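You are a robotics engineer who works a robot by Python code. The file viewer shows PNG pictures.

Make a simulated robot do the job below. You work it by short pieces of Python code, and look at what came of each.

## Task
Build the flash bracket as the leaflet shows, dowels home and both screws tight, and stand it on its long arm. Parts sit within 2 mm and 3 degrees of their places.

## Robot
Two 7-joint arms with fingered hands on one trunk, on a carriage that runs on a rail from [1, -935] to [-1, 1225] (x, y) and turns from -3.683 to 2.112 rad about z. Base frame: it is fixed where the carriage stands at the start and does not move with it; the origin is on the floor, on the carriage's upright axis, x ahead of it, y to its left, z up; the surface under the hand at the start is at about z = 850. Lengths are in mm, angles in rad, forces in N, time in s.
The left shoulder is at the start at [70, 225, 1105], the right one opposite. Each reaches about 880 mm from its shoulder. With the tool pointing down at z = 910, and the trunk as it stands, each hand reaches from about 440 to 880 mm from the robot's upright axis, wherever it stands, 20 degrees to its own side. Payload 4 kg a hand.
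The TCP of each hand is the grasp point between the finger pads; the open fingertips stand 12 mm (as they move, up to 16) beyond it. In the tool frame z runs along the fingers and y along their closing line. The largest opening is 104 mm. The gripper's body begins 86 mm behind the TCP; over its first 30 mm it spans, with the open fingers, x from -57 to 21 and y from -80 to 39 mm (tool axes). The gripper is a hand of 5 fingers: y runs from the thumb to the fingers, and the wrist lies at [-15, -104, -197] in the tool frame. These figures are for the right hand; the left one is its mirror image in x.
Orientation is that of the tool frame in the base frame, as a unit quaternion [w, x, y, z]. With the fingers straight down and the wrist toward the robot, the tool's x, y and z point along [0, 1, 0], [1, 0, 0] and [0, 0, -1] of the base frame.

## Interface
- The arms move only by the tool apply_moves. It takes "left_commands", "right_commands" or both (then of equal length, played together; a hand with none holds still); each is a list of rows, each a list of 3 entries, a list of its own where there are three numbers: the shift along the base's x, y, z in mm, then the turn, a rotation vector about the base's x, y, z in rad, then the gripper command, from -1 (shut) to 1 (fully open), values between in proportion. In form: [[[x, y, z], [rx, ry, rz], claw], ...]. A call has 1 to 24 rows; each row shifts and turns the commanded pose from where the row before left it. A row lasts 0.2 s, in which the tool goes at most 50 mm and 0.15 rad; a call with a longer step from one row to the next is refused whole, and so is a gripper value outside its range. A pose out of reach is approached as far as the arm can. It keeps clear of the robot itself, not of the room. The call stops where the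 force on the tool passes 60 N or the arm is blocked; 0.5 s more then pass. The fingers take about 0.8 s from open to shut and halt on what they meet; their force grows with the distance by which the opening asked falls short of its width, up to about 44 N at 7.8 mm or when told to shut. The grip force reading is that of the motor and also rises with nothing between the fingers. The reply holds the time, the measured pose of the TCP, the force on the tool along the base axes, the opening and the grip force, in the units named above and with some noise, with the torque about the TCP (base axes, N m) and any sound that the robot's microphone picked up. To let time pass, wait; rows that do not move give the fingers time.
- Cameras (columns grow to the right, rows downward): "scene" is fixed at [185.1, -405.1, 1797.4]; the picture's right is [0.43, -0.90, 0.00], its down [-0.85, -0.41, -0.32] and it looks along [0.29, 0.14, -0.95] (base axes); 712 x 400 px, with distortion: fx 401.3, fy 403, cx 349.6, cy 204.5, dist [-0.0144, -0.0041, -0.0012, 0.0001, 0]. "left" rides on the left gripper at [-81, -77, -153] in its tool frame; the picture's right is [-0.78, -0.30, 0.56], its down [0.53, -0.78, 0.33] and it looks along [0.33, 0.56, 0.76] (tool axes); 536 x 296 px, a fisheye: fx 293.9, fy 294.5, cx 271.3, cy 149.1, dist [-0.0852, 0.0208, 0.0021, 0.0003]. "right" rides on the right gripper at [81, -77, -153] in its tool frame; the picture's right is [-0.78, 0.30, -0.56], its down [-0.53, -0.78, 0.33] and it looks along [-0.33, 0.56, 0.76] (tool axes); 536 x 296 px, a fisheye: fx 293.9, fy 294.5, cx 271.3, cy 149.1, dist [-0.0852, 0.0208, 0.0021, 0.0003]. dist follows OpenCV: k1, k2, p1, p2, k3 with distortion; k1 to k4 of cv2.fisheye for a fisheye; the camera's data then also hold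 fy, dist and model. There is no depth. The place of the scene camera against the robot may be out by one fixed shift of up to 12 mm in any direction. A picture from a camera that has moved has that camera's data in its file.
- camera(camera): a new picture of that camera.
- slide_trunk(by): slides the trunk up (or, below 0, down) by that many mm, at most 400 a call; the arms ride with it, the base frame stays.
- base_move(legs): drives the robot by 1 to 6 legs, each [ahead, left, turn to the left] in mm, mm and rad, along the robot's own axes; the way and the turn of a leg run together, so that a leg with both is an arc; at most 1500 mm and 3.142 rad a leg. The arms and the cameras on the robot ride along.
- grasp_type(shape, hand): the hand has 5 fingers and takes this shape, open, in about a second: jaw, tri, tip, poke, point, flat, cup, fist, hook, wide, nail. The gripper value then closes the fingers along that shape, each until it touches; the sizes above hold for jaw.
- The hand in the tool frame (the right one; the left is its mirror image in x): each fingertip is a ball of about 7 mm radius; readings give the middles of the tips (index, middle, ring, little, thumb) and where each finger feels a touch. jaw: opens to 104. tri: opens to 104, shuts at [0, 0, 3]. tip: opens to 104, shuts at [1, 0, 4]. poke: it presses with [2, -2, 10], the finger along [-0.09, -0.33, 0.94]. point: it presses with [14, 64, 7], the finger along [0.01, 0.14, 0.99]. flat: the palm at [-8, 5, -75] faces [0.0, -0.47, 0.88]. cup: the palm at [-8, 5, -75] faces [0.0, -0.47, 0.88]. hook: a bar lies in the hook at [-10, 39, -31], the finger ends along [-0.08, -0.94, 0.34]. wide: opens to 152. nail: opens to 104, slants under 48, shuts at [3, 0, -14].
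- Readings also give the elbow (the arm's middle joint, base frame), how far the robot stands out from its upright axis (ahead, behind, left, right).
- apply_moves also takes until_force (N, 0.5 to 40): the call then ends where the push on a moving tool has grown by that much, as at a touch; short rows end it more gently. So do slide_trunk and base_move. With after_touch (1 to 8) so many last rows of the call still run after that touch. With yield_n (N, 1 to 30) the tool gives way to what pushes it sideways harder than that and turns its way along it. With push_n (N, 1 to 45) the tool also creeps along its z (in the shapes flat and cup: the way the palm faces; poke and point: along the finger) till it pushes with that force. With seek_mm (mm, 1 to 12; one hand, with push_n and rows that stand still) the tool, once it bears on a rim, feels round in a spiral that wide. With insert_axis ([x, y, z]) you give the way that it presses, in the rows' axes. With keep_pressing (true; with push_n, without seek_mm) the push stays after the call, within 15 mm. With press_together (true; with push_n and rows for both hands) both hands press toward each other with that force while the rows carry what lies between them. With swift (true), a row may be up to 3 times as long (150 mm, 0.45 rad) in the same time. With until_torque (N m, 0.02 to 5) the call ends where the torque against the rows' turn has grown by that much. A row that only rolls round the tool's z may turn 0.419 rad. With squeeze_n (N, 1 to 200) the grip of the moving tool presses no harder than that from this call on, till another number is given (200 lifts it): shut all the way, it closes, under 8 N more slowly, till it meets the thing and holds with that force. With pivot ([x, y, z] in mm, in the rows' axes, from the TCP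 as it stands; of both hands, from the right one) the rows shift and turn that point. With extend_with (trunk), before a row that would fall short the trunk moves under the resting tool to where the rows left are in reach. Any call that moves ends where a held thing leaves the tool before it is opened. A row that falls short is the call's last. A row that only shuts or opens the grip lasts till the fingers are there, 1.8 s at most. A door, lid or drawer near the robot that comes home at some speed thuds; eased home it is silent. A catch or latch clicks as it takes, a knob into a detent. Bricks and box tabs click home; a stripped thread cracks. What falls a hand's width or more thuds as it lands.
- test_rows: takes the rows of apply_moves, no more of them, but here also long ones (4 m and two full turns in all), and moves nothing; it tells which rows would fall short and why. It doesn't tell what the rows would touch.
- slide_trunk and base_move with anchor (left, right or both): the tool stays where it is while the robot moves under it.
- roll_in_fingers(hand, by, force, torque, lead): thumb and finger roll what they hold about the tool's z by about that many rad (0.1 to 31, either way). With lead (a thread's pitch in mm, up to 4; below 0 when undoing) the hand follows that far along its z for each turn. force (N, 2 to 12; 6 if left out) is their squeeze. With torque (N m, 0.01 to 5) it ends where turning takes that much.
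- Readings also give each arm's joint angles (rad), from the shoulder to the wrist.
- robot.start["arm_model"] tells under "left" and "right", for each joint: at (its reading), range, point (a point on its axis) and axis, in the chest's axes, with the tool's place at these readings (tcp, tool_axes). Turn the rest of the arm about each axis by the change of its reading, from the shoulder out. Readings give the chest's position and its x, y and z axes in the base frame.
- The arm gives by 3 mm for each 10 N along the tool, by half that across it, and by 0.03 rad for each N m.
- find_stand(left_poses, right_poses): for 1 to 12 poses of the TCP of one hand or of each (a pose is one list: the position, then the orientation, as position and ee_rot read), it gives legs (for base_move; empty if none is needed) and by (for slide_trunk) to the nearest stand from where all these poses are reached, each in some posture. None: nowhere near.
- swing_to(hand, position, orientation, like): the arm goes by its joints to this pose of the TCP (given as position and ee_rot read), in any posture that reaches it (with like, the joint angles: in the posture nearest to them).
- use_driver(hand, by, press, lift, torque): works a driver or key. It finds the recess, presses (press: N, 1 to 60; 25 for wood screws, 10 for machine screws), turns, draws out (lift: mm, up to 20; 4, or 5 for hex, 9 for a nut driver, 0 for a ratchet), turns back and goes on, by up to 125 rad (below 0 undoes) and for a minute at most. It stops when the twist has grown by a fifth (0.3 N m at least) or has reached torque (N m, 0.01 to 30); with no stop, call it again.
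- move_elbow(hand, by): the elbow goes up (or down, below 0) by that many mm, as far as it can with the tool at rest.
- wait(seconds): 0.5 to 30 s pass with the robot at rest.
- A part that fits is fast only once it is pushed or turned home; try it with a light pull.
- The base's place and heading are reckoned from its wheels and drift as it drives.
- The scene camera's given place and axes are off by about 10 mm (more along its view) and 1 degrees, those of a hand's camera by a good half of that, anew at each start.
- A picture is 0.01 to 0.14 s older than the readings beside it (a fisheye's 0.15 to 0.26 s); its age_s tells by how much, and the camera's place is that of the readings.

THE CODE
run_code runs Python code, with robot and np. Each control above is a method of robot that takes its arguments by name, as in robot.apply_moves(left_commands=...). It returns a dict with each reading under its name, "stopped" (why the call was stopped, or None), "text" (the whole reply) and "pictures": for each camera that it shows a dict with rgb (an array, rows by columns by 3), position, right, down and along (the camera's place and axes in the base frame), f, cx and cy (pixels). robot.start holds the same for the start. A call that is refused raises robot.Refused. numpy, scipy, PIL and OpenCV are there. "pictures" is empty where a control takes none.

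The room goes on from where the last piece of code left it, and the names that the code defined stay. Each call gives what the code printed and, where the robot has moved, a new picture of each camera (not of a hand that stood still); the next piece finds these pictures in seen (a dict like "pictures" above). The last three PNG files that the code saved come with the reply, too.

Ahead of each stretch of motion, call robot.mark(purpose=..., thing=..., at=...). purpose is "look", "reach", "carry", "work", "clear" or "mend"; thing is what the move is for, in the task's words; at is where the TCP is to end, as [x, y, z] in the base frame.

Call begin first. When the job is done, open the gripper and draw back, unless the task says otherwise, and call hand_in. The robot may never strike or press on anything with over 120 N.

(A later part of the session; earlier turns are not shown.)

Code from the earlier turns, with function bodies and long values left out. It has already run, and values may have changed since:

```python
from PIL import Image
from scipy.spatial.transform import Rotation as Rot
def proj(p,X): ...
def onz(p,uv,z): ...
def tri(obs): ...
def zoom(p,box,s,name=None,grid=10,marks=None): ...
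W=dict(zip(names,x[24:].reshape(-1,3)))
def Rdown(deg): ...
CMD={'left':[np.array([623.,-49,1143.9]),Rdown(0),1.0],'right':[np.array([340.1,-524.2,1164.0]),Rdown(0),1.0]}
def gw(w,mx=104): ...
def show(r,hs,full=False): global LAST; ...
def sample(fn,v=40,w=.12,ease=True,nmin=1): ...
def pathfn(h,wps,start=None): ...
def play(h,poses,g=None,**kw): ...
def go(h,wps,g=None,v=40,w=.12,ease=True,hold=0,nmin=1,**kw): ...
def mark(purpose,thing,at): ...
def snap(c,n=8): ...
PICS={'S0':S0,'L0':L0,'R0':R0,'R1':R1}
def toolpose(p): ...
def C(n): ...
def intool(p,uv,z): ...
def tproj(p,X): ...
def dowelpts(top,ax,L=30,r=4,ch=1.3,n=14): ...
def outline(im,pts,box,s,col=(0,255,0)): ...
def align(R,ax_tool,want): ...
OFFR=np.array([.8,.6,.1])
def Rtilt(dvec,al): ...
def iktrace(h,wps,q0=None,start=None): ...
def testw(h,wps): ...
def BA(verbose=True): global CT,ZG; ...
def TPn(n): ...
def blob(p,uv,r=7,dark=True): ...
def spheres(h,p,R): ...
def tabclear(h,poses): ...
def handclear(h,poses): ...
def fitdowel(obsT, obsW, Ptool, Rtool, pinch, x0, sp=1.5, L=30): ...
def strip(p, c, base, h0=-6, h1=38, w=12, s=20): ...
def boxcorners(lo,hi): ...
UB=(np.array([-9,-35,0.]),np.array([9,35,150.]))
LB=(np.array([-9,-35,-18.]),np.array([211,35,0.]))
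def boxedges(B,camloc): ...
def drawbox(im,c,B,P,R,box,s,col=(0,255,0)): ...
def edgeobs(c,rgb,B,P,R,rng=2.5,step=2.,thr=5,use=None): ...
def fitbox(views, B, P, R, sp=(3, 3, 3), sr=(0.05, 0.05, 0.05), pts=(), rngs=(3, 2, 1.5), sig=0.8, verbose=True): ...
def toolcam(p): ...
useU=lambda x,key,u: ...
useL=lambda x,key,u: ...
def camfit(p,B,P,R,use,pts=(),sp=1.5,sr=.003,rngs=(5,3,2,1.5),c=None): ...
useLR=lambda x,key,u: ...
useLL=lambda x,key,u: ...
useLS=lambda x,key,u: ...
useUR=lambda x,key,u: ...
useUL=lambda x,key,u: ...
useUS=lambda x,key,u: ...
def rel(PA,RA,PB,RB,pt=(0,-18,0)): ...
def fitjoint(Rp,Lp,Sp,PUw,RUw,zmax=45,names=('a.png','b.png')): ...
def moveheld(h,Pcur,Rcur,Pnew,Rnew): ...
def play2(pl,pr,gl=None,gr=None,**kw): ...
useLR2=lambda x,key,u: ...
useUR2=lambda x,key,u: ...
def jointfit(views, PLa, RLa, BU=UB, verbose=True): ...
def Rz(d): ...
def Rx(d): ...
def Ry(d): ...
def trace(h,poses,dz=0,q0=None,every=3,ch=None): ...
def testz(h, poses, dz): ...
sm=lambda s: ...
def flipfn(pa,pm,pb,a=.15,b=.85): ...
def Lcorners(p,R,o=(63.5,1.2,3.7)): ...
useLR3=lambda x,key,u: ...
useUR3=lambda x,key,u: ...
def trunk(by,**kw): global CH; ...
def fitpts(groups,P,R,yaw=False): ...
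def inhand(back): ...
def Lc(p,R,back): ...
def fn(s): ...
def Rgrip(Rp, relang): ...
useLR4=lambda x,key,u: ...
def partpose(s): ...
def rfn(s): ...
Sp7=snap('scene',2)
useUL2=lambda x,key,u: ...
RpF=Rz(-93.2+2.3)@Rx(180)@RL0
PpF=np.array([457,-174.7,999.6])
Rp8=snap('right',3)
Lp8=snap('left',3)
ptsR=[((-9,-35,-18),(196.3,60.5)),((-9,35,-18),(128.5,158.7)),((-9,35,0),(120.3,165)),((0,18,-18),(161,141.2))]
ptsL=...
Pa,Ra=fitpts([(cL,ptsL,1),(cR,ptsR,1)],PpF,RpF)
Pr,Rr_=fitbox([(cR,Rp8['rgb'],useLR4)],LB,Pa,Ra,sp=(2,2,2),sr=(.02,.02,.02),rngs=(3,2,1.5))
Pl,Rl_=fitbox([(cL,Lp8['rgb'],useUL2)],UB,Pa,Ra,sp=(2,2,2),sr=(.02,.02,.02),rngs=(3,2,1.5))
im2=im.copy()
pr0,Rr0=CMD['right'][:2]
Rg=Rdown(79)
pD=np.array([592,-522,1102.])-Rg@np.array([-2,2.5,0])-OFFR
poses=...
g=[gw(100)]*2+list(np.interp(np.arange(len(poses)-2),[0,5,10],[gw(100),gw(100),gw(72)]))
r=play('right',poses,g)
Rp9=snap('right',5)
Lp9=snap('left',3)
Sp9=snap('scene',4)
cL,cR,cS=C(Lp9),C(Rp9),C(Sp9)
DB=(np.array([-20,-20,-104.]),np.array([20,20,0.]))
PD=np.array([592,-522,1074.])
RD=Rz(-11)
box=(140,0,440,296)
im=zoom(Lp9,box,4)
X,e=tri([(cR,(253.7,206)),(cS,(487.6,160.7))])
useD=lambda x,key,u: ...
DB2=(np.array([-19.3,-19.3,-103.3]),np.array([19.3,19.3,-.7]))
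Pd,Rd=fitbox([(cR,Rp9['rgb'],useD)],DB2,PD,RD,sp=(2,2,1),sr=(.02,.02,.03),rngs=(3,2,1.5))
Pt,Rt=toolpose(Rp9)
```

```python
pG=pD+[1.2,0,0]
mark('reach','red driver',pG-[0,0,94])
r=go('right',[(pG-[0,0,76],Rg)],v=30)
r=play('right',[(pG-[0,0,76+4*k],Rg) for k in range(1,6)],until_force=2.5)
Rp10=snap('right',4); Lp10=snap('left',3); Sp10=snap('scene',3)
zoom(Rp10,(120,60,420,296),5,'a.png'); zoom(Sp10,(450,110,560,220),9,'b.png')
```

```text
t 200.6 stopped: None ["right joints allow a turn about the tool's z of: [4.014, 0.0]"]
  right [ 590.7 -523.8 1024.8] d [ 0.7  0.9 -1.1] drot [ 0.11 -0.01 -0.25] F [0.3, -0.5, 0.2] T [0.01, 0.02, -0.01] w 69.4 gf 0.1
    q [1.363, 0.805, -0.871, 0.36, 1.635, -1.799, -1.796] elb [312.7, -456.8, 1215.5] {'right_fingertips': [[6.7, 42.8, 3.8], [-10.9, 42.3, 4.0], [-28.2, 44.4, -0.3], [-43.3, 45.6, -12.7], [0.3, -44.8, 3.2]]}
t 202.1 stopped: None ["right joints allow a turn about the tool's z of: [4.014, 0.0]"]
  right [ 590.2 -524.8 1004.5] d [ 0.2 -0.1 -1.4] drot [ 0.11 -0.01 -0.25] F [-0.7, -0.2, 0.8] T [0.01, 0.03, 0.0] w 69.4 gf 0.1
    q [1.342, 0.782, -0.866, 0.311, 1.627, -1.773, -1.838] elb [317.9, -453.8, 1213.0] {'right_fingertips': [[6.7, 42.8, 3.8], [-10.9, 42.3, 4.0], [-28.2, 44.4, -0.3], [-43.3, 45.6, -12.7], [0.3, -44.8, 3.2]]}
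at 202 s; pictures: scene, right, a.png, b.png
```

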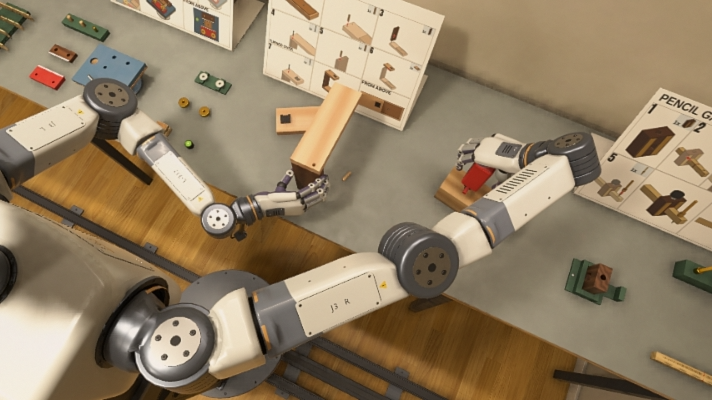

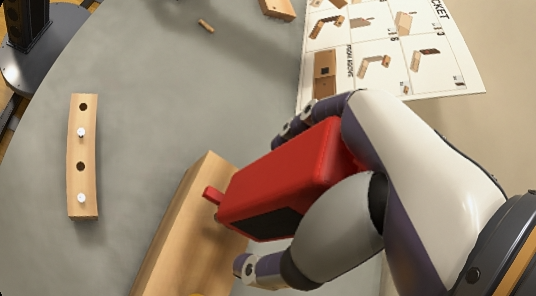

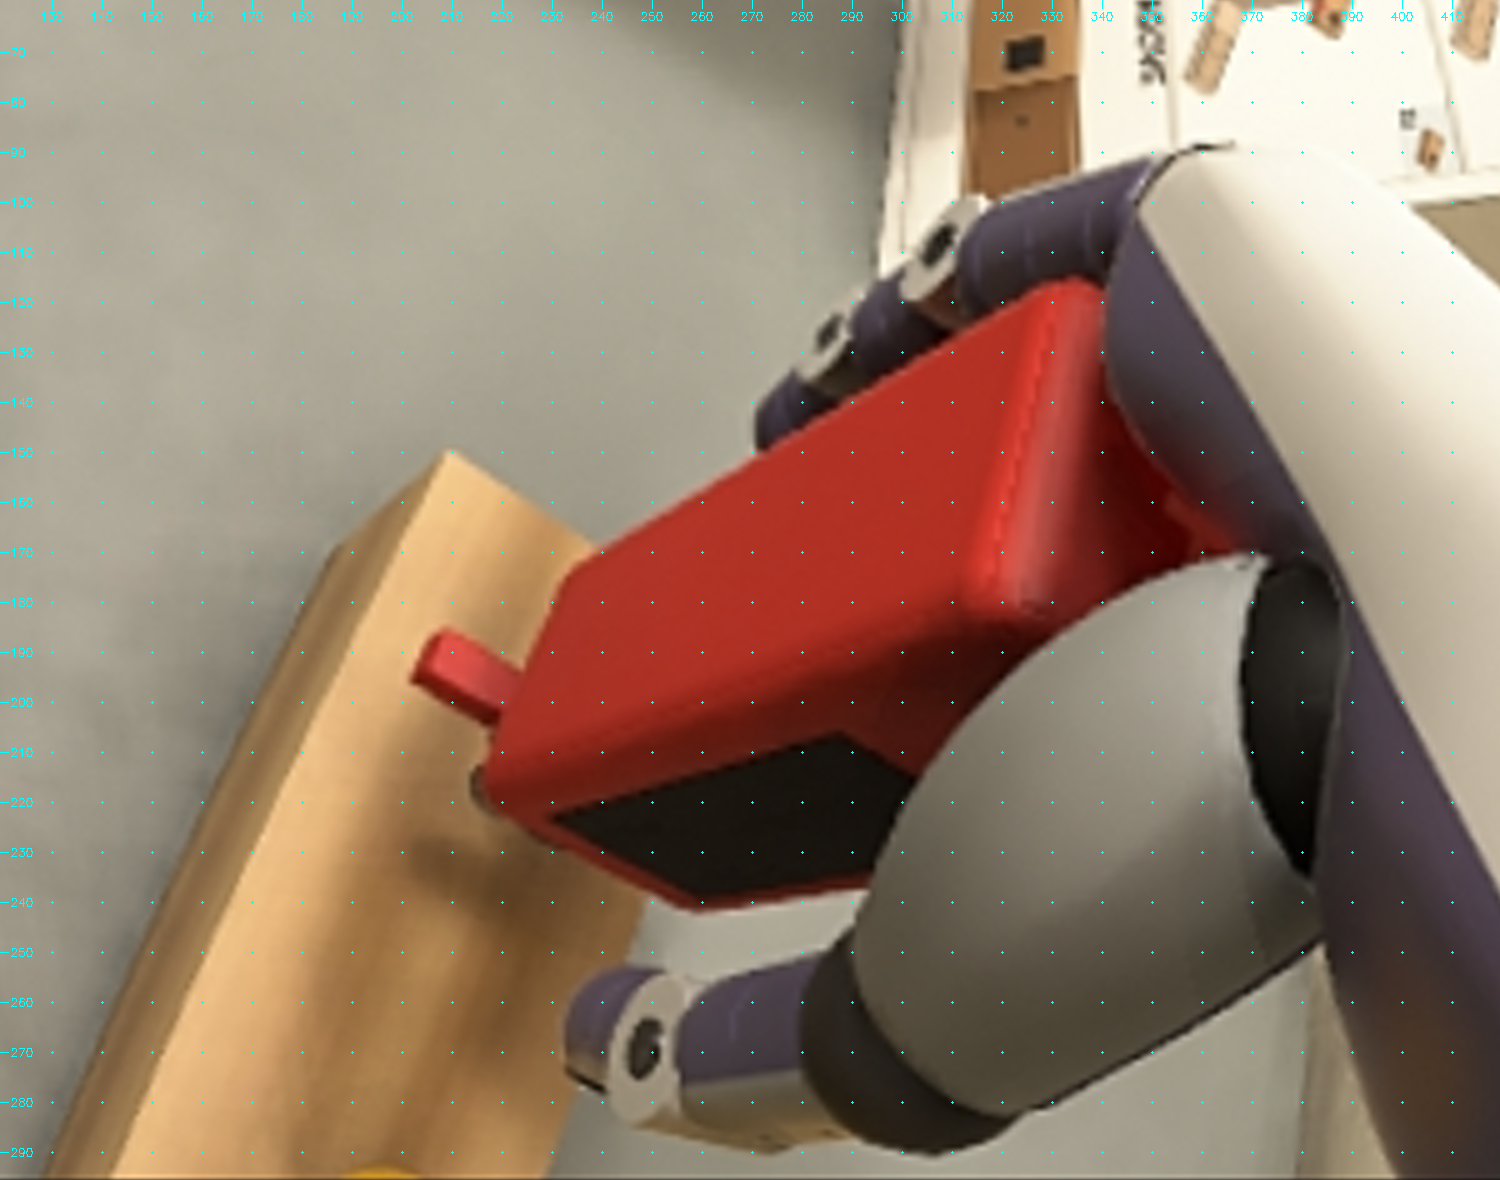

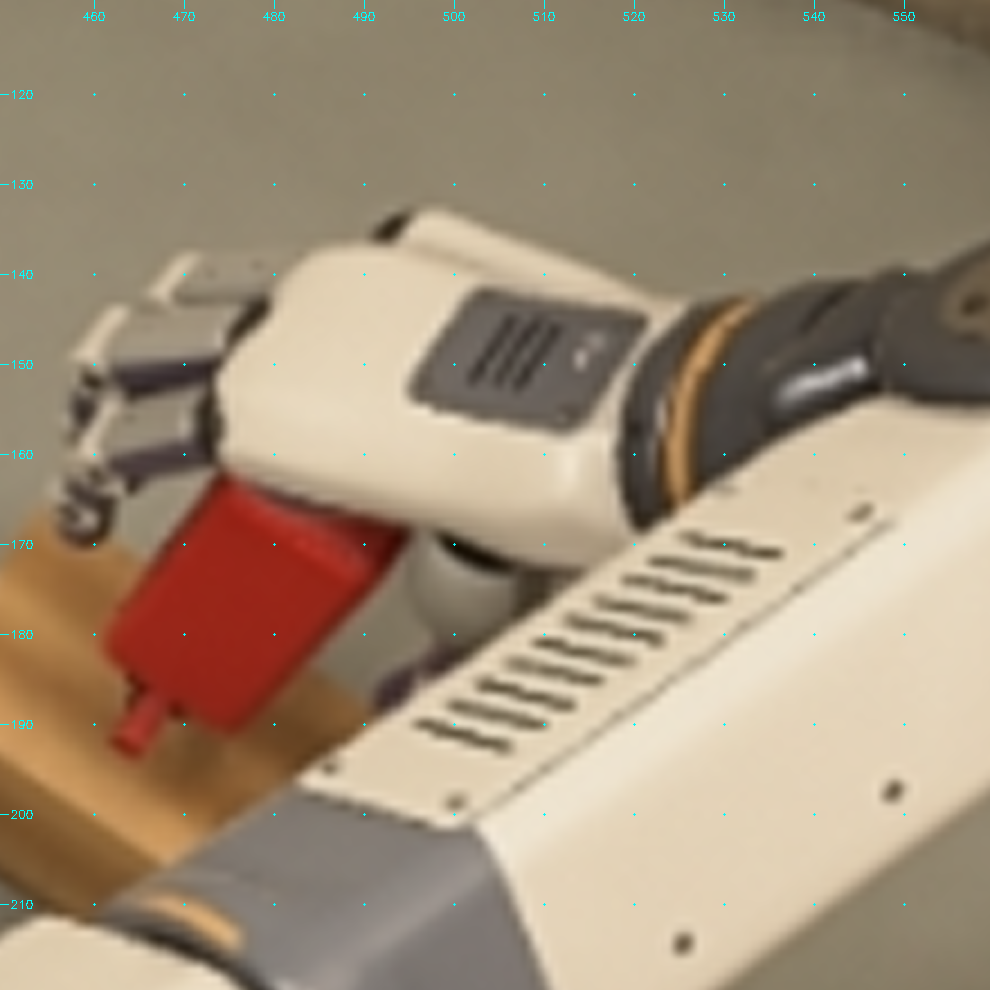

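```python
PICS['R64']=Rp10
pG=CMD['right'][0].copy()
r=play('right',[(pG,Rg)],g=-1.0,squeeze_n=200)
r=play('right',[(pG,Rg)]*2,g=-1.0)
Rp11=snap('right',3)
mark('carry','red driver out of its block',pG+[0,0,78])
r=go('right',[(pG+[0,0,78],Rg)],v=16)
Rp12=snap('right',5); Lp12=snap('left',5); Sp12=snap('scene',3)
a=zoom(Rp11,(160,100,360,280),4); b=zoom(Rp12,(160,100,360,280),4); Image.fromarray(np.hstack([a,b])).save('a.png')
zoom(Lp12,(130,20,280,130),9,'b.png')
```

```text
t 204.2 stopped: None ["right joints allow a turn about the tool's z of: [4.014, 0.0]"]
  right [ 590.3 -524.8 1004.6] d [ 0.3 -0.1 -1.3] drot [ 0.11 -0.01 -0.25] F [0.3, -0.3, 0.5] T [-0.06, 0.0, -0.02] w 31.3 gf 44.0
    q [1.344, 0.782, -0.866, 0.312, 1.627, -1.773, -1.838] elb [317.9, -453.8, 1213.0] {'right_mean force': [0.2, 0.16, 0.08], 'right_fingertips': [[5.8, 27.0, 4.2], [-11.1, 27.3, 3.8], [-27.3, 20.9, 0.2], [-43.2, 21.5, -11.6], [0.4, -22.5, 1.7]], 'right_touch': [[5.4, 24.5, 3.6], [-11.2, 23.4, 3.5], [-22.8, 19.7, 0.5], None, [1.1, -18.9, 2.8]]}
t 204.6 stopped: None ["right joints allow a turn about the tool's z of: [4.014, 0.0]"]
  right [ 590.3 -524.9 1004.7] d [ 0.3 -0.2 -1.2] drot [ 0.    0.   -0.25] F [0.1, -0.7, 0.0] T [-0.04, -0.01, 0.0] w 30.2 gf 44.5
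    q [1.344, 0.784, -0.866, 0.312, 1.627, -1.773, -1.838] elb [317.9, -453.8, 1213.0] {'right_mean force': [0.63, -0.17, -0.14], 'right_fingertips': [[5.8, 27.0, 4.2], [-11.1, 27.3, 3.8], [-27.3, 20.9, 0.2], [-43.2, 21.5, -11.6], [0.4, -22.5, 1.7]], 'right_touch': [[5.4, 23.6, 4.4], [-10.7, 23.4, 3.9], [-22.5, 20.3, 0.2], None, [1.2, -18.8, 2.1]]}
t 206.5 stopped: None ["right joints allow a turn about the tool's z of: [4.014, 0.0]"]
  right [ 590.5 -525.5 1083.9] d [ 0.5 -0.8  0. ] drot [ 0.1  -0.13 -0.25] F [-0.5, 0.3, -3.8] T [-0.02, 0.03, 0.02] w 29.5 gf 43.9
    q [1.475, 0.803, -0.853, 0.358, 1.58, -1.883, -1.74] elb [316.1, -459.1, 1244.3] {'right_fingertips': [[7.1, 27.2, 3.8], [-11.5, 28.1, 4.2], [-27.3, 20.9, 0.2], [-43.2, 21.5, -11.6], [-0.4, -23.4, 2.6]], 'right_touch': [[7.0, 22.6, 4.0], [-10.3, 24.8, 3.6], [-22.3, 20.0, -0.1], None, [-1.0, -18.8, 2.2]]}
at 207 s; pictures: scene, right, a.png, b.png
```

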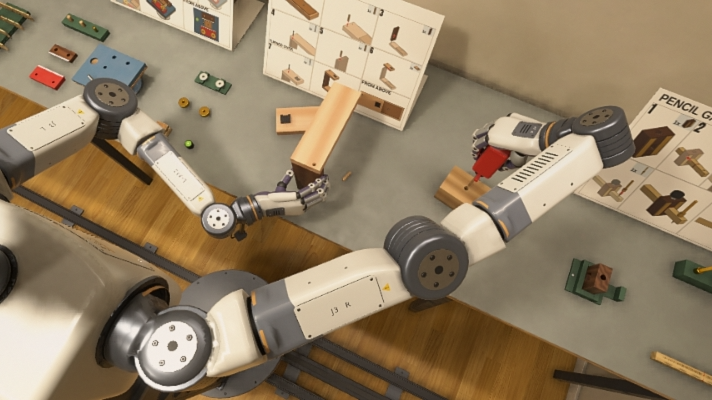

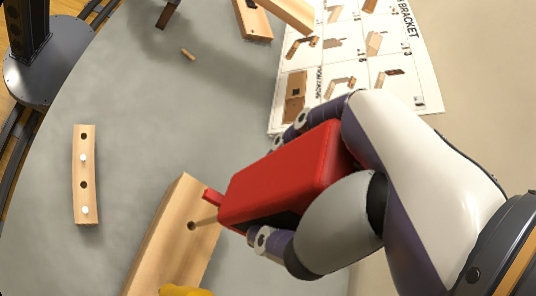

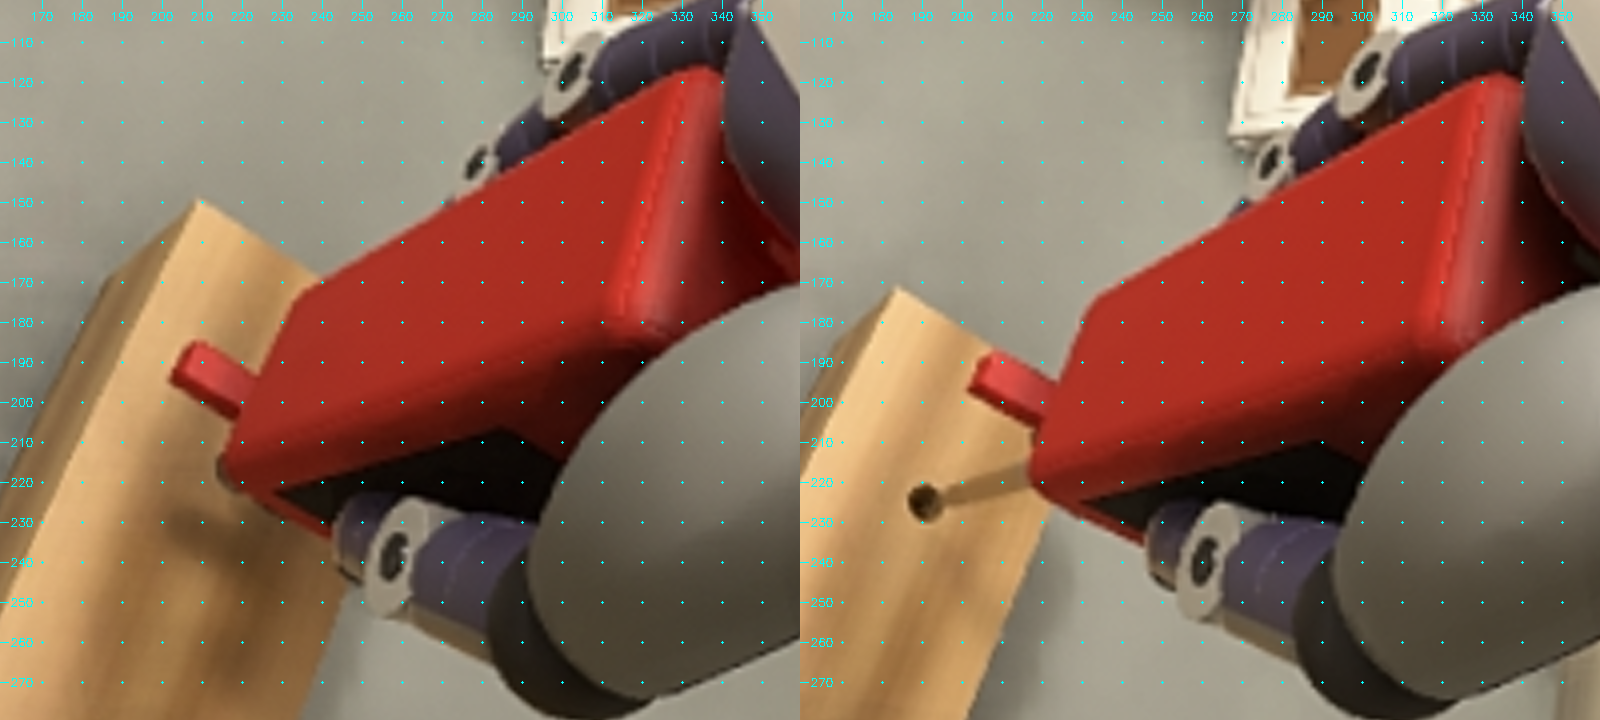

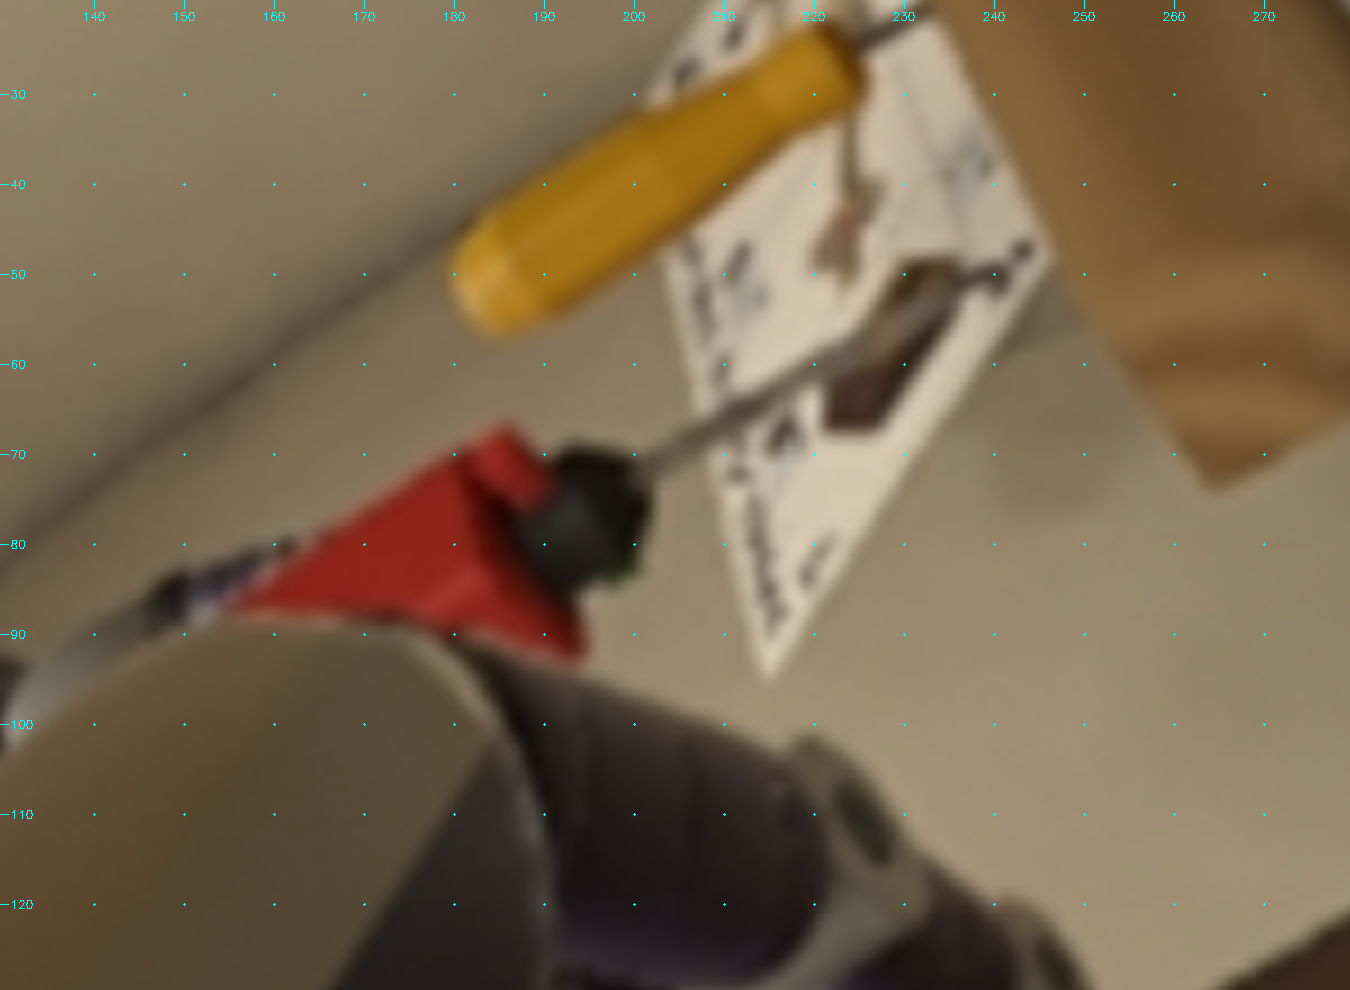

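```python
PICS['R65']=Rp12; PICS['L65']=Lp12; PICS['S65']=Sp12
cL,cR,cS=C(Lp12),C(Rp12),C(Sp12)
Pt,Rt=toolpose(Rp12)
a=zoom(Rp12,(180,205,230,240),16,grid=5); 
b=zoom(Lp12,(215,35,265,70),16,grid=5); b0=zoom(Lp9,(215,35,265,70),16,grid=5)
c=zoom(Sp12,(450,165,500,200),16,grid=5)
Image.fromarray(np.vstack([np.hstack([a,c]),np.hstack([b,b0])])).save('a.png')
a=zoom(Rp10,(65,120,100,210),10,grid=5); b=zoom(Rp12,(68,140,103,230),10,grid=5); c=zoom(Rp9,(68,140,103,230),10,grid=5)
Image.fromarray(np.hstack([a,b,c])).save('b.png')
Sh=PICS['S60']; Sh=Sp7
zoom(PICS['S61'],(400,225,470,255),16,'c.png',grid=5)
```

```text
at 207 s; pictures: a.png, b.png, c.png
```

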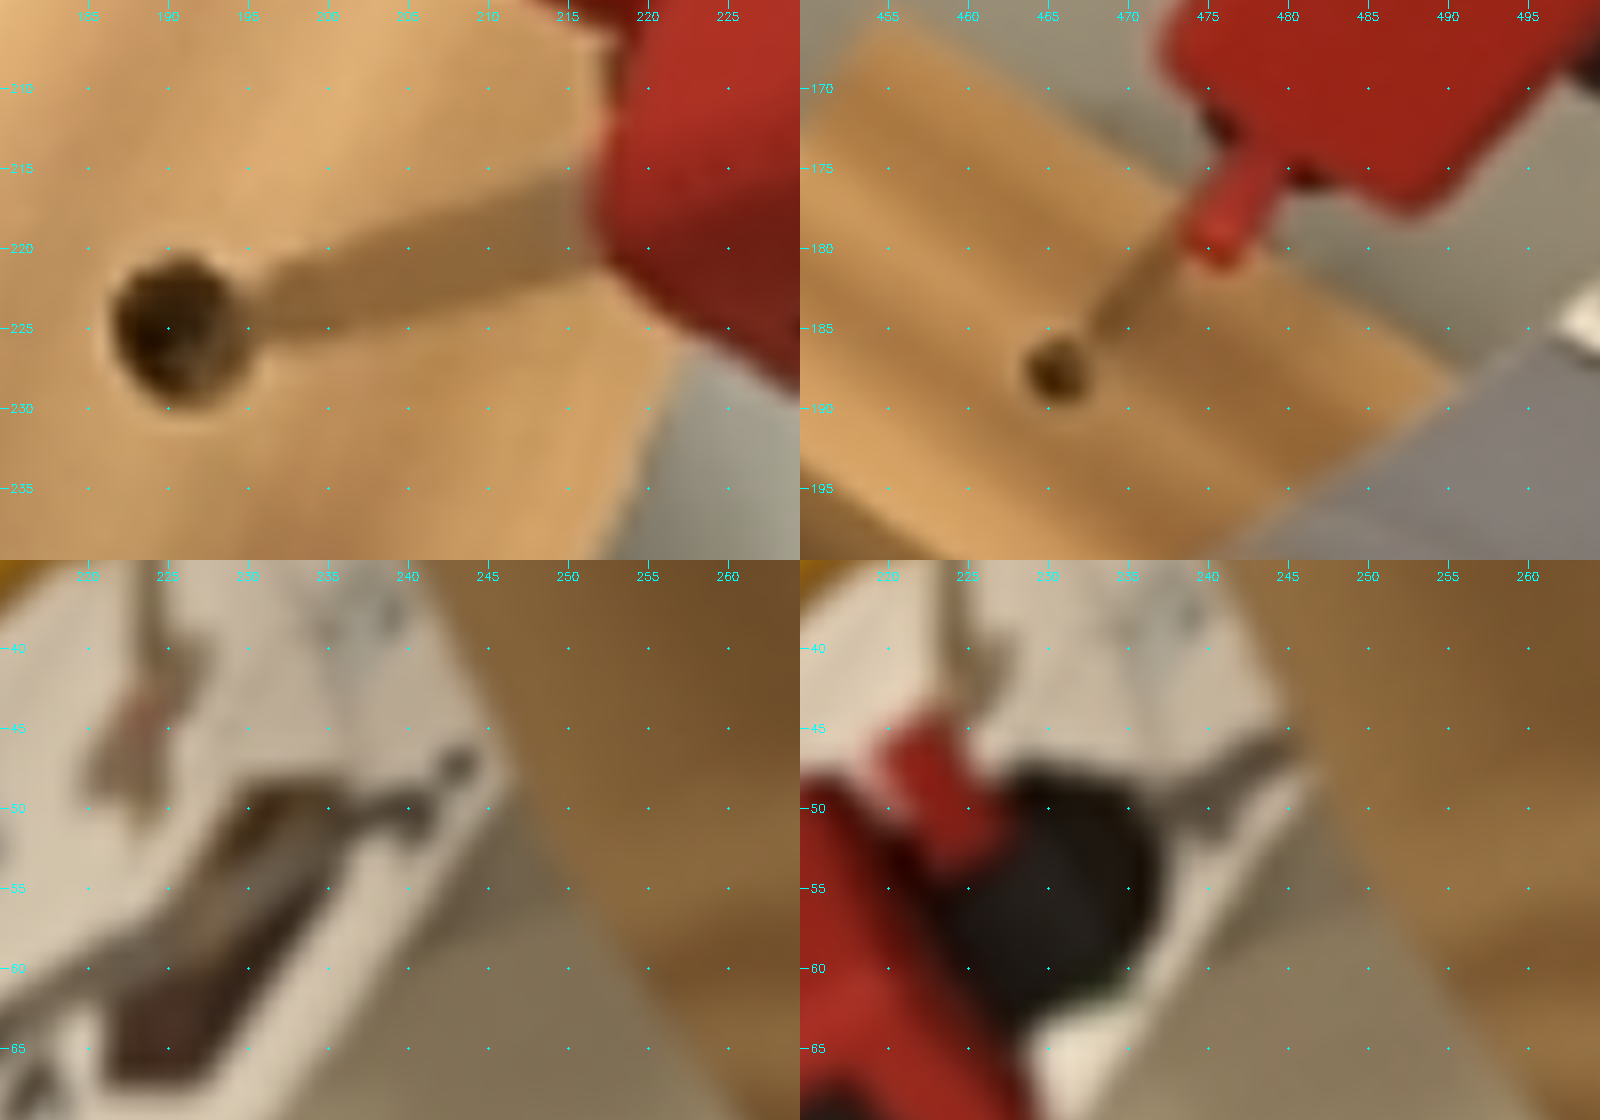

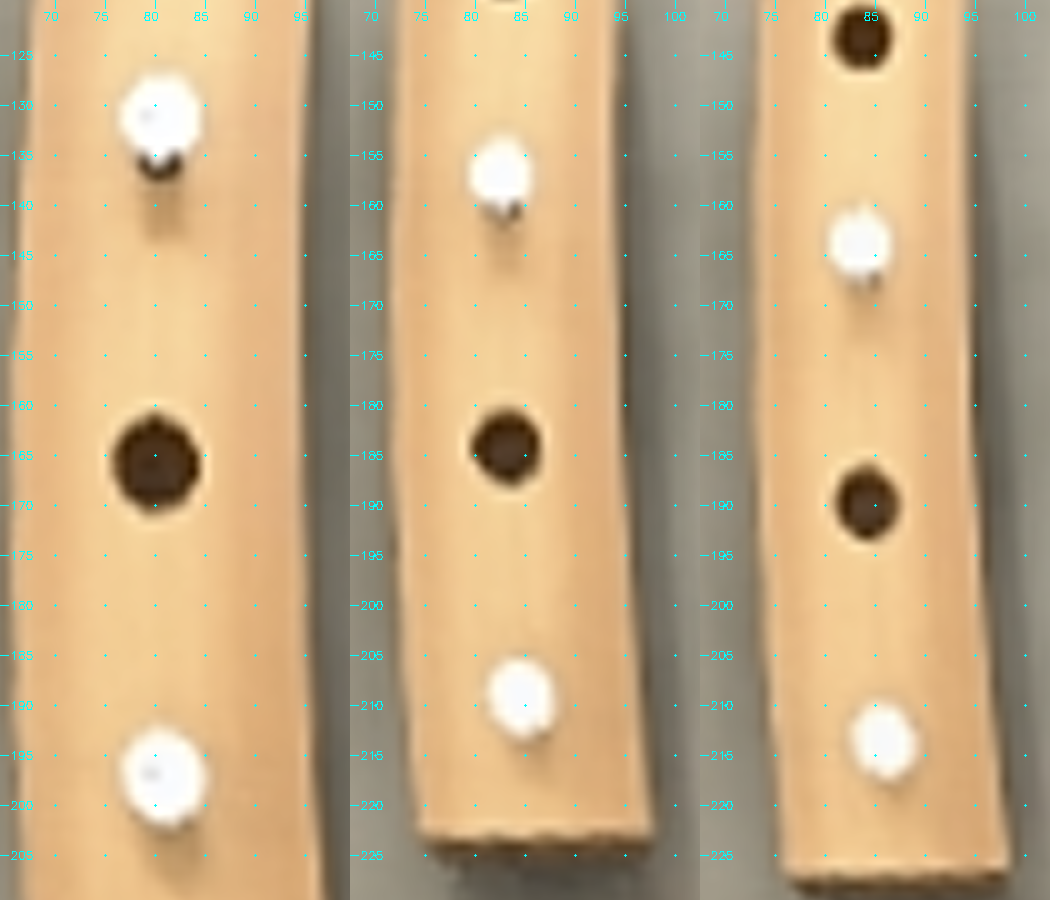

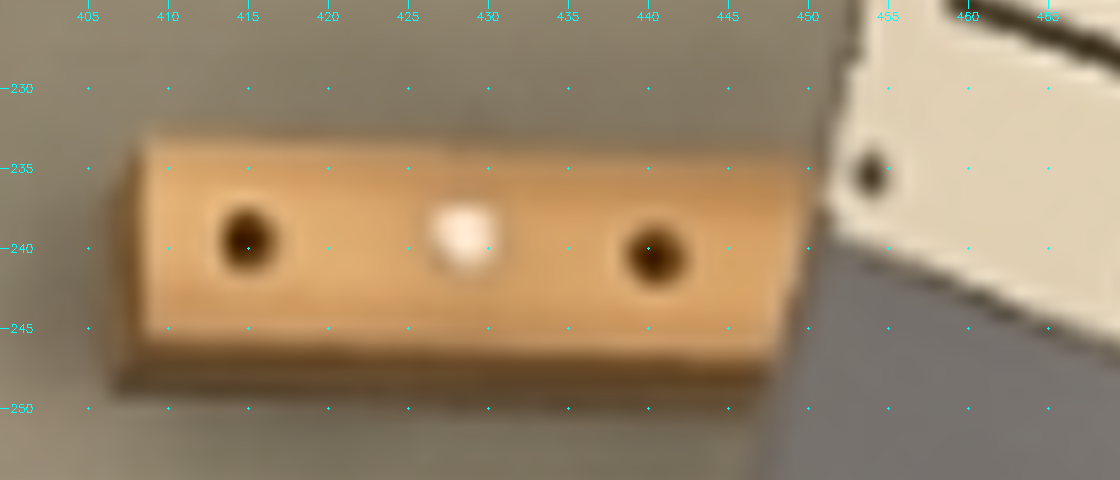

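```python
c63,c64,c65=C(Rp9),C(Rp10),C(Rp12); cS=C(Sp12)
S1,e=tri([(c64,(80.6,131.3)),(c65,(82.7,156.8)),(c63,(83.5,163.7)),(cS,(428.5,239))]); print('s1',S1,e)
S2,e=tri([(c64,(80.8,197)),(c65,(84.6,209.2)),(c63,(85.9,213.5)),(cS,(454.3,240))]); print('s2',S2,e)
for c,u1,u2 in ((c64,(80.6,131.3),(80.8,197)),(c65,(82.7,156.8),(84.6,209.2)),(c63,(83.5,163.7),(85.9,213.5)),(cS,(428.5,239),(454.3,240))): print(onz(c,[u1,u2],897.5).round(1).tolist())
HB,e=tri([(c65,(190.9,225.4)),(cS,(465.6,187.7))]); print('hole',HB,e, onz(c65,(190.9,225.4),919),onz(cS,(465.6,187.7),919))
for uR in ((191.5,224.8),(193,224.3)):
    T,e=tri([(c65,uR),(cL,(240.5,49.3))]); print('tip',T,e,(T-Pt)@Rt)
# chuck end
Ck,e=tri([(c65,(217,218.3)),(cL,(214.5,64.2))]); print('shaft',Ck,e,(Ck-Pt)@Rt)
useD2=lambda x,key,u: u[1]<222 and u[0]<325 and key in ((2,0,1),(1,0,0),(2,1,1)) 
tc=toolcam(Rp12)
RDt=Rg.T@RD; PDt=np.array([-1,2.3,-69.])
box=(180,100,380,260); im=zoom(Rp12,box,6); drawbox(im,tc,DB2,PDt,RDt,box,6); Image.fromarray(im).save('a.png')
print(intool(Rp12,[(217,218.3),(197,223.6)],90), intool(Rp12,[(197,223.6),(192,224.7)],150))
for k in W: 
    if k.lower().startswith(('s','h')): print(k,np.round(W[k],1))
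```

```text
s1 [ 445.868 -491.338  897.76 ] [array([0.1, 0.5]), array([ 0.3, -0.8]), array([ 0.6, -0.4]), array([0.4, 0.6])]
s2 [ 469.582 -546.763  897.477] [array([0.2, 0.8]), array([ 0.4, -1.1]), array([ 0.5, -0.5]), array([0.5, 0.6])]
[[445.4, -490.8, 897.5], [469.2, -546.1, 897.5]]
[[445.8, -492.3, 897.5], [469.6, -548.1, 897.5]]
[[445.3, -492.0, 897.5], [469.1, -547.6, 897.5]]
[[447.0, -490.0, 897.5], [470.5, -545.2, 897.5]]
hole [ 595.373 -522.636  911.93 ] [array([ 0.8, -0.2]), array([0. , 0.4])] [[ 592.357 -524.543  919.   ]] [[ 593.051 -521.341  919.   ]]
tip [ 591.725 -524.176  935.075] [array([ 3.6, -1.3]), array([-0.4, -2.2])] [ -0.786   2.849 148.051]
tip [ 592.419 -523.718  935.357] [array([ 2.8, -1. ]), array([-0.3, -1.8])] [ -1.378   3.434 147.769]
shaft [ 594.467 -524.153  990.841] [array([ 0.9, -0.4]), array([-0. , -0.5])] [-3.406  3.474 92.282]
[[ -2.029   1.988  90.   ]
 [ 12.844 -11.672  90.   ]] [[ -3.329   4.343 150.   ]
 [  1.263   0.394 150.   ]]
stud [ 471.4 -346.   867.1]
Sc1 [612.3  10.3 866.9]
Sc2 [671.1 -95.9 866.8]
Sc3 [ 608.8 -130.4  866.8]
Sc4 [550.4 -24.6 866.9]
Shole [ 619.3 -113.7  866.9]
H1 [ 436.8 -445.4  888.4]
H2 [ 408.7 -456.4  888.4]
H2b [ 408.9 -456.6  849.5]
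s1 [ 440.  -492.6  897.8]
s2 [ 462.2 -548.1  897.8]
Sc3b [ 608.7 -130.3  849.5]
at 207 s; pictures: a.png
```

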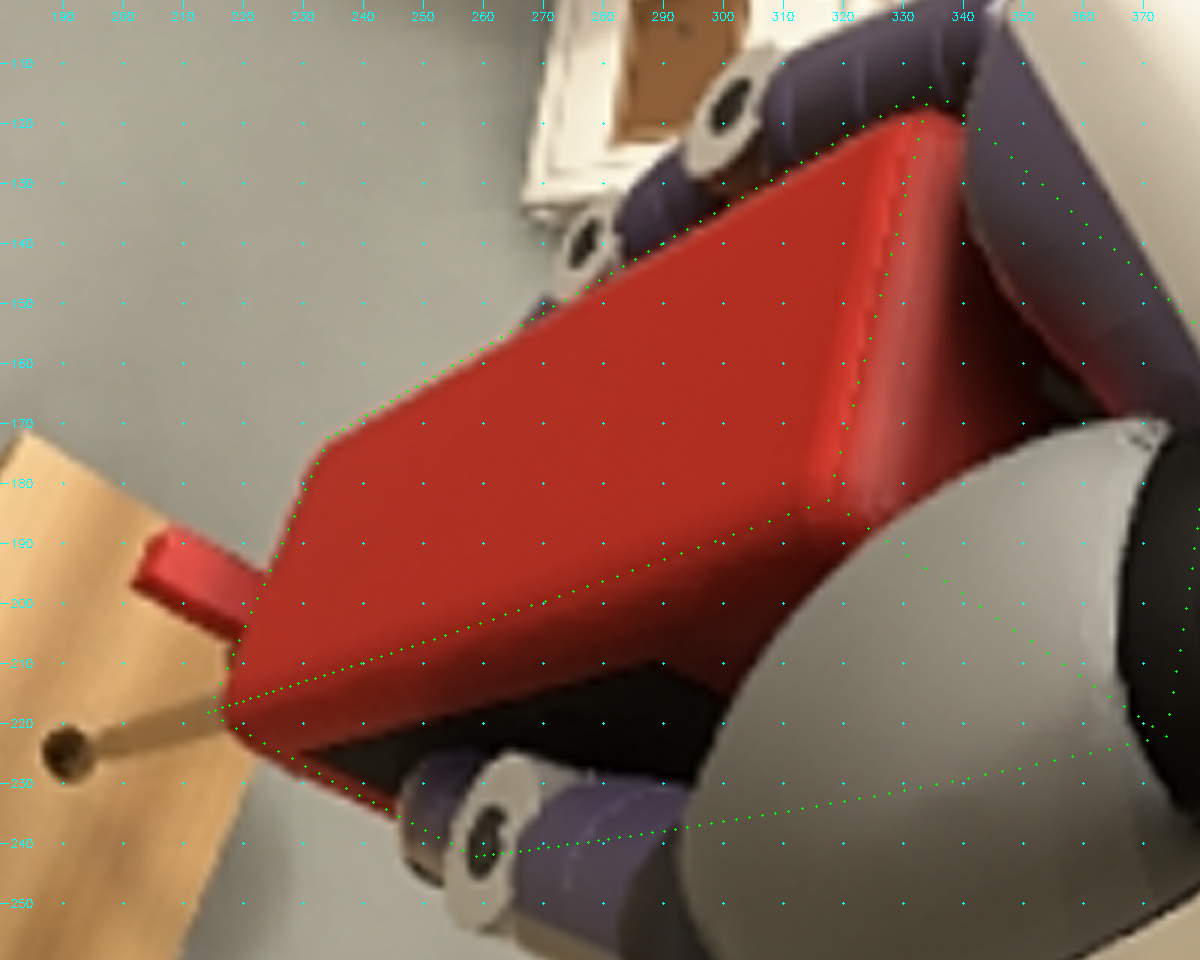

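```python
TIP=np.array([-2.6,3.2,149.]); pBlock=pG.copy(); RBlock=Rg.copy()
Rs=Rdown(65); pS=S1+[0,0,11]-Rs@TIP-OFFR
p0=CMD['right'][0]
wps=[(np.array([540,-513,1090.]),Rdown(74)),(np.array([470,-497,1080.]),Rdown(67)),(pS,Rs)]
mark('reach','first screw in the holder',pS)
r=go('right',wps,v=32)
Rp13=snap('right',6); Sp13=snap('scene',5); Lp13=snap('left',2)
cR,cS=C(Rp13),C(Sp13); Pt,Rt=toolpose(Rp13); T=Pt+Rt@TIP; print(T,S1)
a=zoom(Rp13,(170,200,225,250),14,grid=5,marks=proj(cR,[T,S1])); b=zoom(Sp13,(405,210,460,260),14,grid=5,marks=proj(cS,[T,S1])); Image.fromarray(np.hstack([a,b])).save('a.png')
```

```text
t 208.4 stopped: None ["right joints allow a turn about the tool's z of: [2.618, -2.094]"]
  right [ 442.6 -494.9 1057. ] d [ 1.2 -1.2 -0.7] drot [ 0.05  0.22 -0.18] F [0.2, -0.2, -4.1] T [-0.04, -0.01, 0.02] w 29.4 gf 43.9
    q [0.846, 1.559, -0.838, 1.531, 2.166, -1.339, -1.232] elb [93.7, -566.1, 1253.6] {'right_fingertips': [[7.1, 27.2, 3.8], [-10.1, 26.7, 3.5], [-27.5, 19.6, -0.2], [-43.2, 21.5, -11.6], [0.2, -22.7, 1.8]], 'right_touch': [[7.0, 23.4, 4.4], [-10.7, 23.1, 4.3], [-21.7, 19.7, 0.1], None, [0.2, -18.5, 2.7]]}
[ 444.414 -492.138  906.95 ] [ 445.868 -491.338  897.76 ]
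at 208 s; pictures: scene, right, a.png
```

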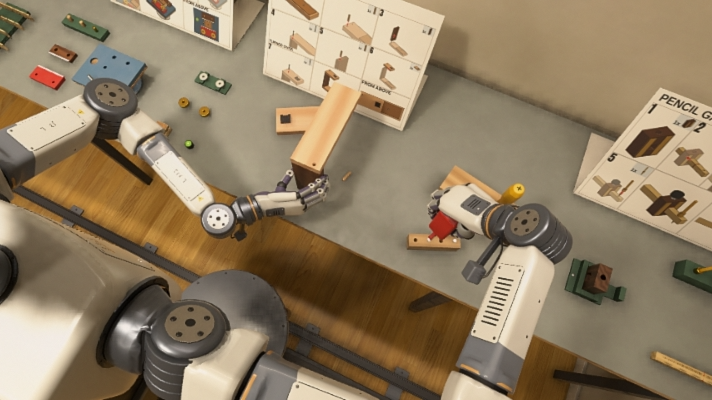

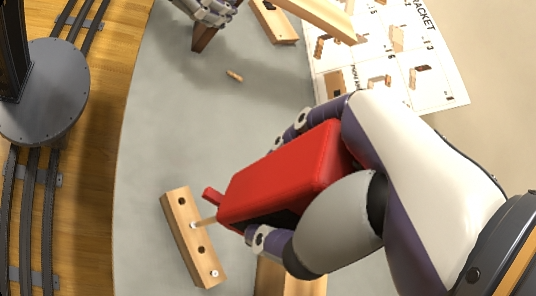

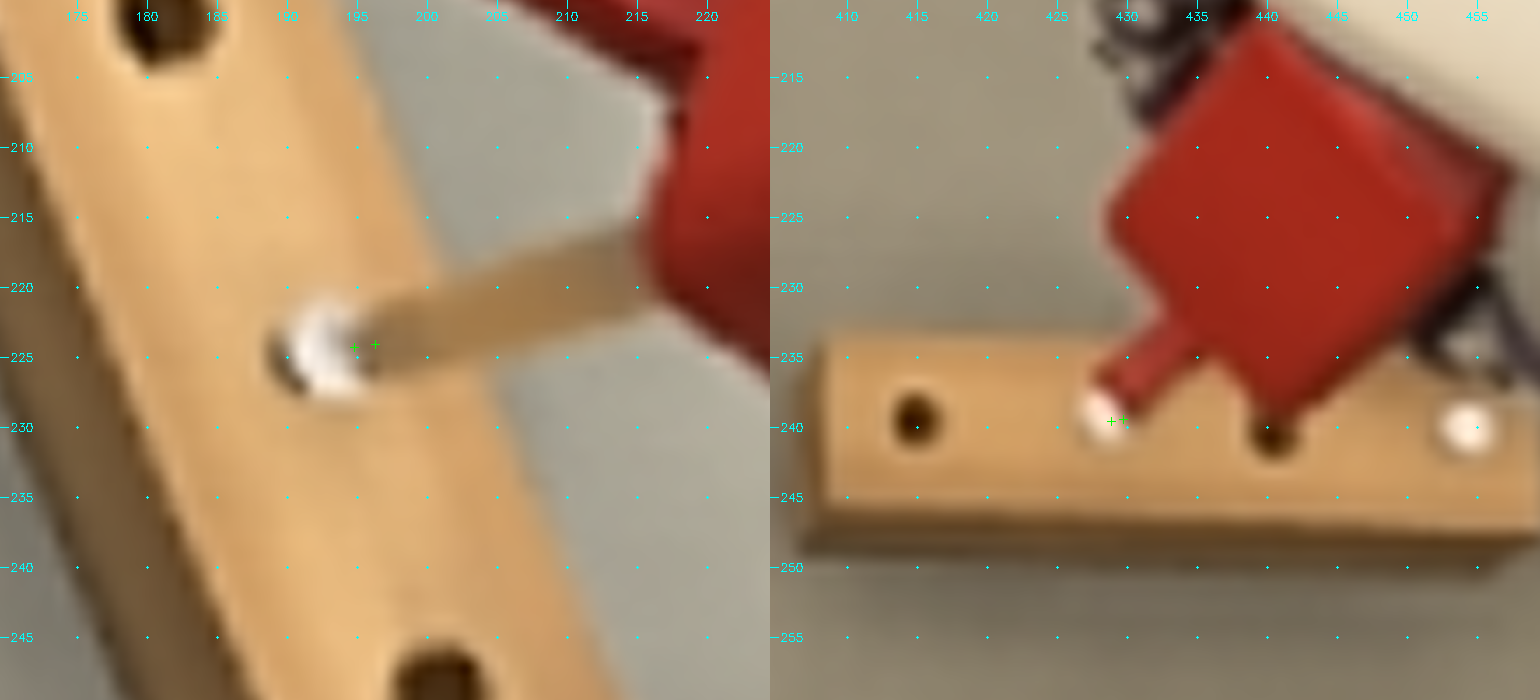

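```python
for z in (896.5,897.7,899):
    X=onz(cR,[(193.6,224.5)],z)[0]; print(z,X.round(1),((X-Pt)@Rt).round(1))
# check the camera with the holder's other marks
print('s2',onz(cR,[blob({'rgb':255-Rp13['rgb']},(214,273),6)],897.6), S2)
for u,nm in (((181.3,200.8),'hole1'),((201,249.3),'hole3')):
    b=blob(Rp13,u,7); print(nm,b,onz(cR,[b],888.5))
for nm,p,us in (('R64',Rp10,((82,106),(80,166))),('R65',Rp12,((83,136),(83,184)))):
    print(nm,[onz(C(p),[blob(p,u,7)],888.5)[0].round(1) for u in us])
print([onz(cS,[blob(Sp13,u,4)],888.5)[0].round(1) for u in ((415,239.5),)])
print(tproj(Rp13,[TIP,TIP-[0,0,59]]))
```

```text
896.5 [ 444.8 -491.5  896.5] [ -2.7   3.9 159.4]
897.7 [ 444.4 -491.7  897.7] [ -2.4   3.6 158.3]
899 [ 444.  -491.8  899. ] [ -2.1   3.3 157. ]
s2 [[ 467.801 -546.816  897.6  ]] [ 469.582 -546.763  897.477]
hole1 [181.217 200.62 ] [[ 432.388 -464.013  888.5  ]]
hole3 [201.023 249.291] [[ 455.92  -519.084  888.5  ]]
R64 [array([ 433.5, -463.3,  888.5]), array([ 457.2, -518.5,  888.5])]
R65 [array([ 434. , -465. ,  888.5]), array([ 457.5, -520.3,  888.5])]
[array([ 434.7, -462.6,  888.5])]
[[196.33  224.092]
 [218.028 217.439]]
at 208 s; pictures: none, as the robot has not moved
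```

```python
mark('work','first screw onto the bit',pS+[0,0,10])
r=play('right',[(pS-[0,0,1.5],Rs),(pS-[0,0,3],Rs)])
r=robot.use_driver(hand='right',by=6.0,press=6,lift=20)
show(r,['right'],full=True)
Rp14=snap('right',6); Sp14=snap('scene',5)
a=zoom(Rp14,(165,200,225,250),14,grid=5); b=zoom(Sp14,(405,210,460,260),14,grid=5); Image.fromarray(np.hstack([a,b])).save('a.png')
```

```text
t 209.0 stopped: None ["right joints allow a turn about the tool's z of: [2.618, -2.094]"]
  right [ 442.  -493.4 1053.9] d [ 0.6  0.3 -0.8] drot [ 0.07  0.34 -0.18] F [-0.7, -0.8, -2.9] T [-0.04, 0.02, 0.02] w 29.4 gf 43.9
    q [0.841, 1.557, -0.841, 1.529, 2.168, -1.332, -1.237] elb [94.6, -564.8, 1251.7] {'right_fingertips': [[7.1, 27.2, 3.8], [-10.1, 26.7, 3.5], [-27.5, 19.6, -0.2], [-43.2, 21.5, -11.6], [0.2, -22.7, 1.8]], 'right_touch': [[6.9, 23.4, 4.1], [-10.5, 23.3, 3.2], [-21.5, 20.3, 0.1], None, [0.1, -18.6, 2.2]]}
t: 238.6
left_position: [454.4, -172.5, 931.2]
left_ee_rot: [0.004, 0.779, -0.003, 0.627]
left_force: [0.5, -0.2, 0.7]
left_mean force: [-0.14, 0.05, -0.03]
left_ft_torque: [0.0, -0.04, 0.02]
left_width: 50.7
left_gripper_force: 44.4
left_shape: jaw
left_fingertips: [[-5.3, 43.8, 6.1], [10.2, 45.4, 4.1], [27.6, 43.5, -0.9], [43.1, 44.3, -13.3], [-0.6, -33.8, 5.2]]
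left_touch: [[-6.6, 40.7, 3.9], [9.7, 41.1, 4.1], [25.0, 39.8, 2.9], -, [-0.9, -30.5, 4.9]]
left_joint angles: [1.054, 0.058, -1.984, 1.806, -0.531, -1.246, 0.342]
left_elbow: [360.6, 226.6, 1079.8]
right_position: [446.7, -492.5, 1083.6]
right_ee_rot: [-0.01, 0.218, 0.976, -0.005]
right_force: [-0.8, -0.3, -3.0]
right_mean force: [-0.01, 0.02, -3.12]
right_ft_torque: [0.0, -0.02, 0.01]
right_width: 30.0
right_gripper_force: 43.4
right_shape: jaw
right_fingertips: [[7.1, 27.2, 3.8], [-10.1, 28.3, 4.3], [-27.5, 19.6, -0.2], [-43.2, 21.5, -11.6], [-0.8, -21.8, 1.6]]
right_touch: [[8.0, 24.2, 3.5], [-10.3, 24.0, 3.9], [-21.7, 19.9, -0.7], -, [-1.7, -17.7, 2.5]]
right_joint angles: [0.89, 1.527, -0.775, 1.515, 2.119, -1.438, -1.157]
right_elbow: [104.9, -564.0, 1246.1]
trunk travel left (down, up): [-749.0, 191.0]
robot x, y, heading: [-1.1, 0.9, 0.001]
stands out: [516.0, 228.0, 1445.0, 1155.0]
chest position: [1.2, -0.6, 1254.2]
chest axes: [[1.0, 0.0, -0.0005], [0.0, 1.0, 0.0004], [0.0005, -0.0004, 1.0]]
turned: 0.0
at 239 s; pictures: scene, right, left, a.png
```

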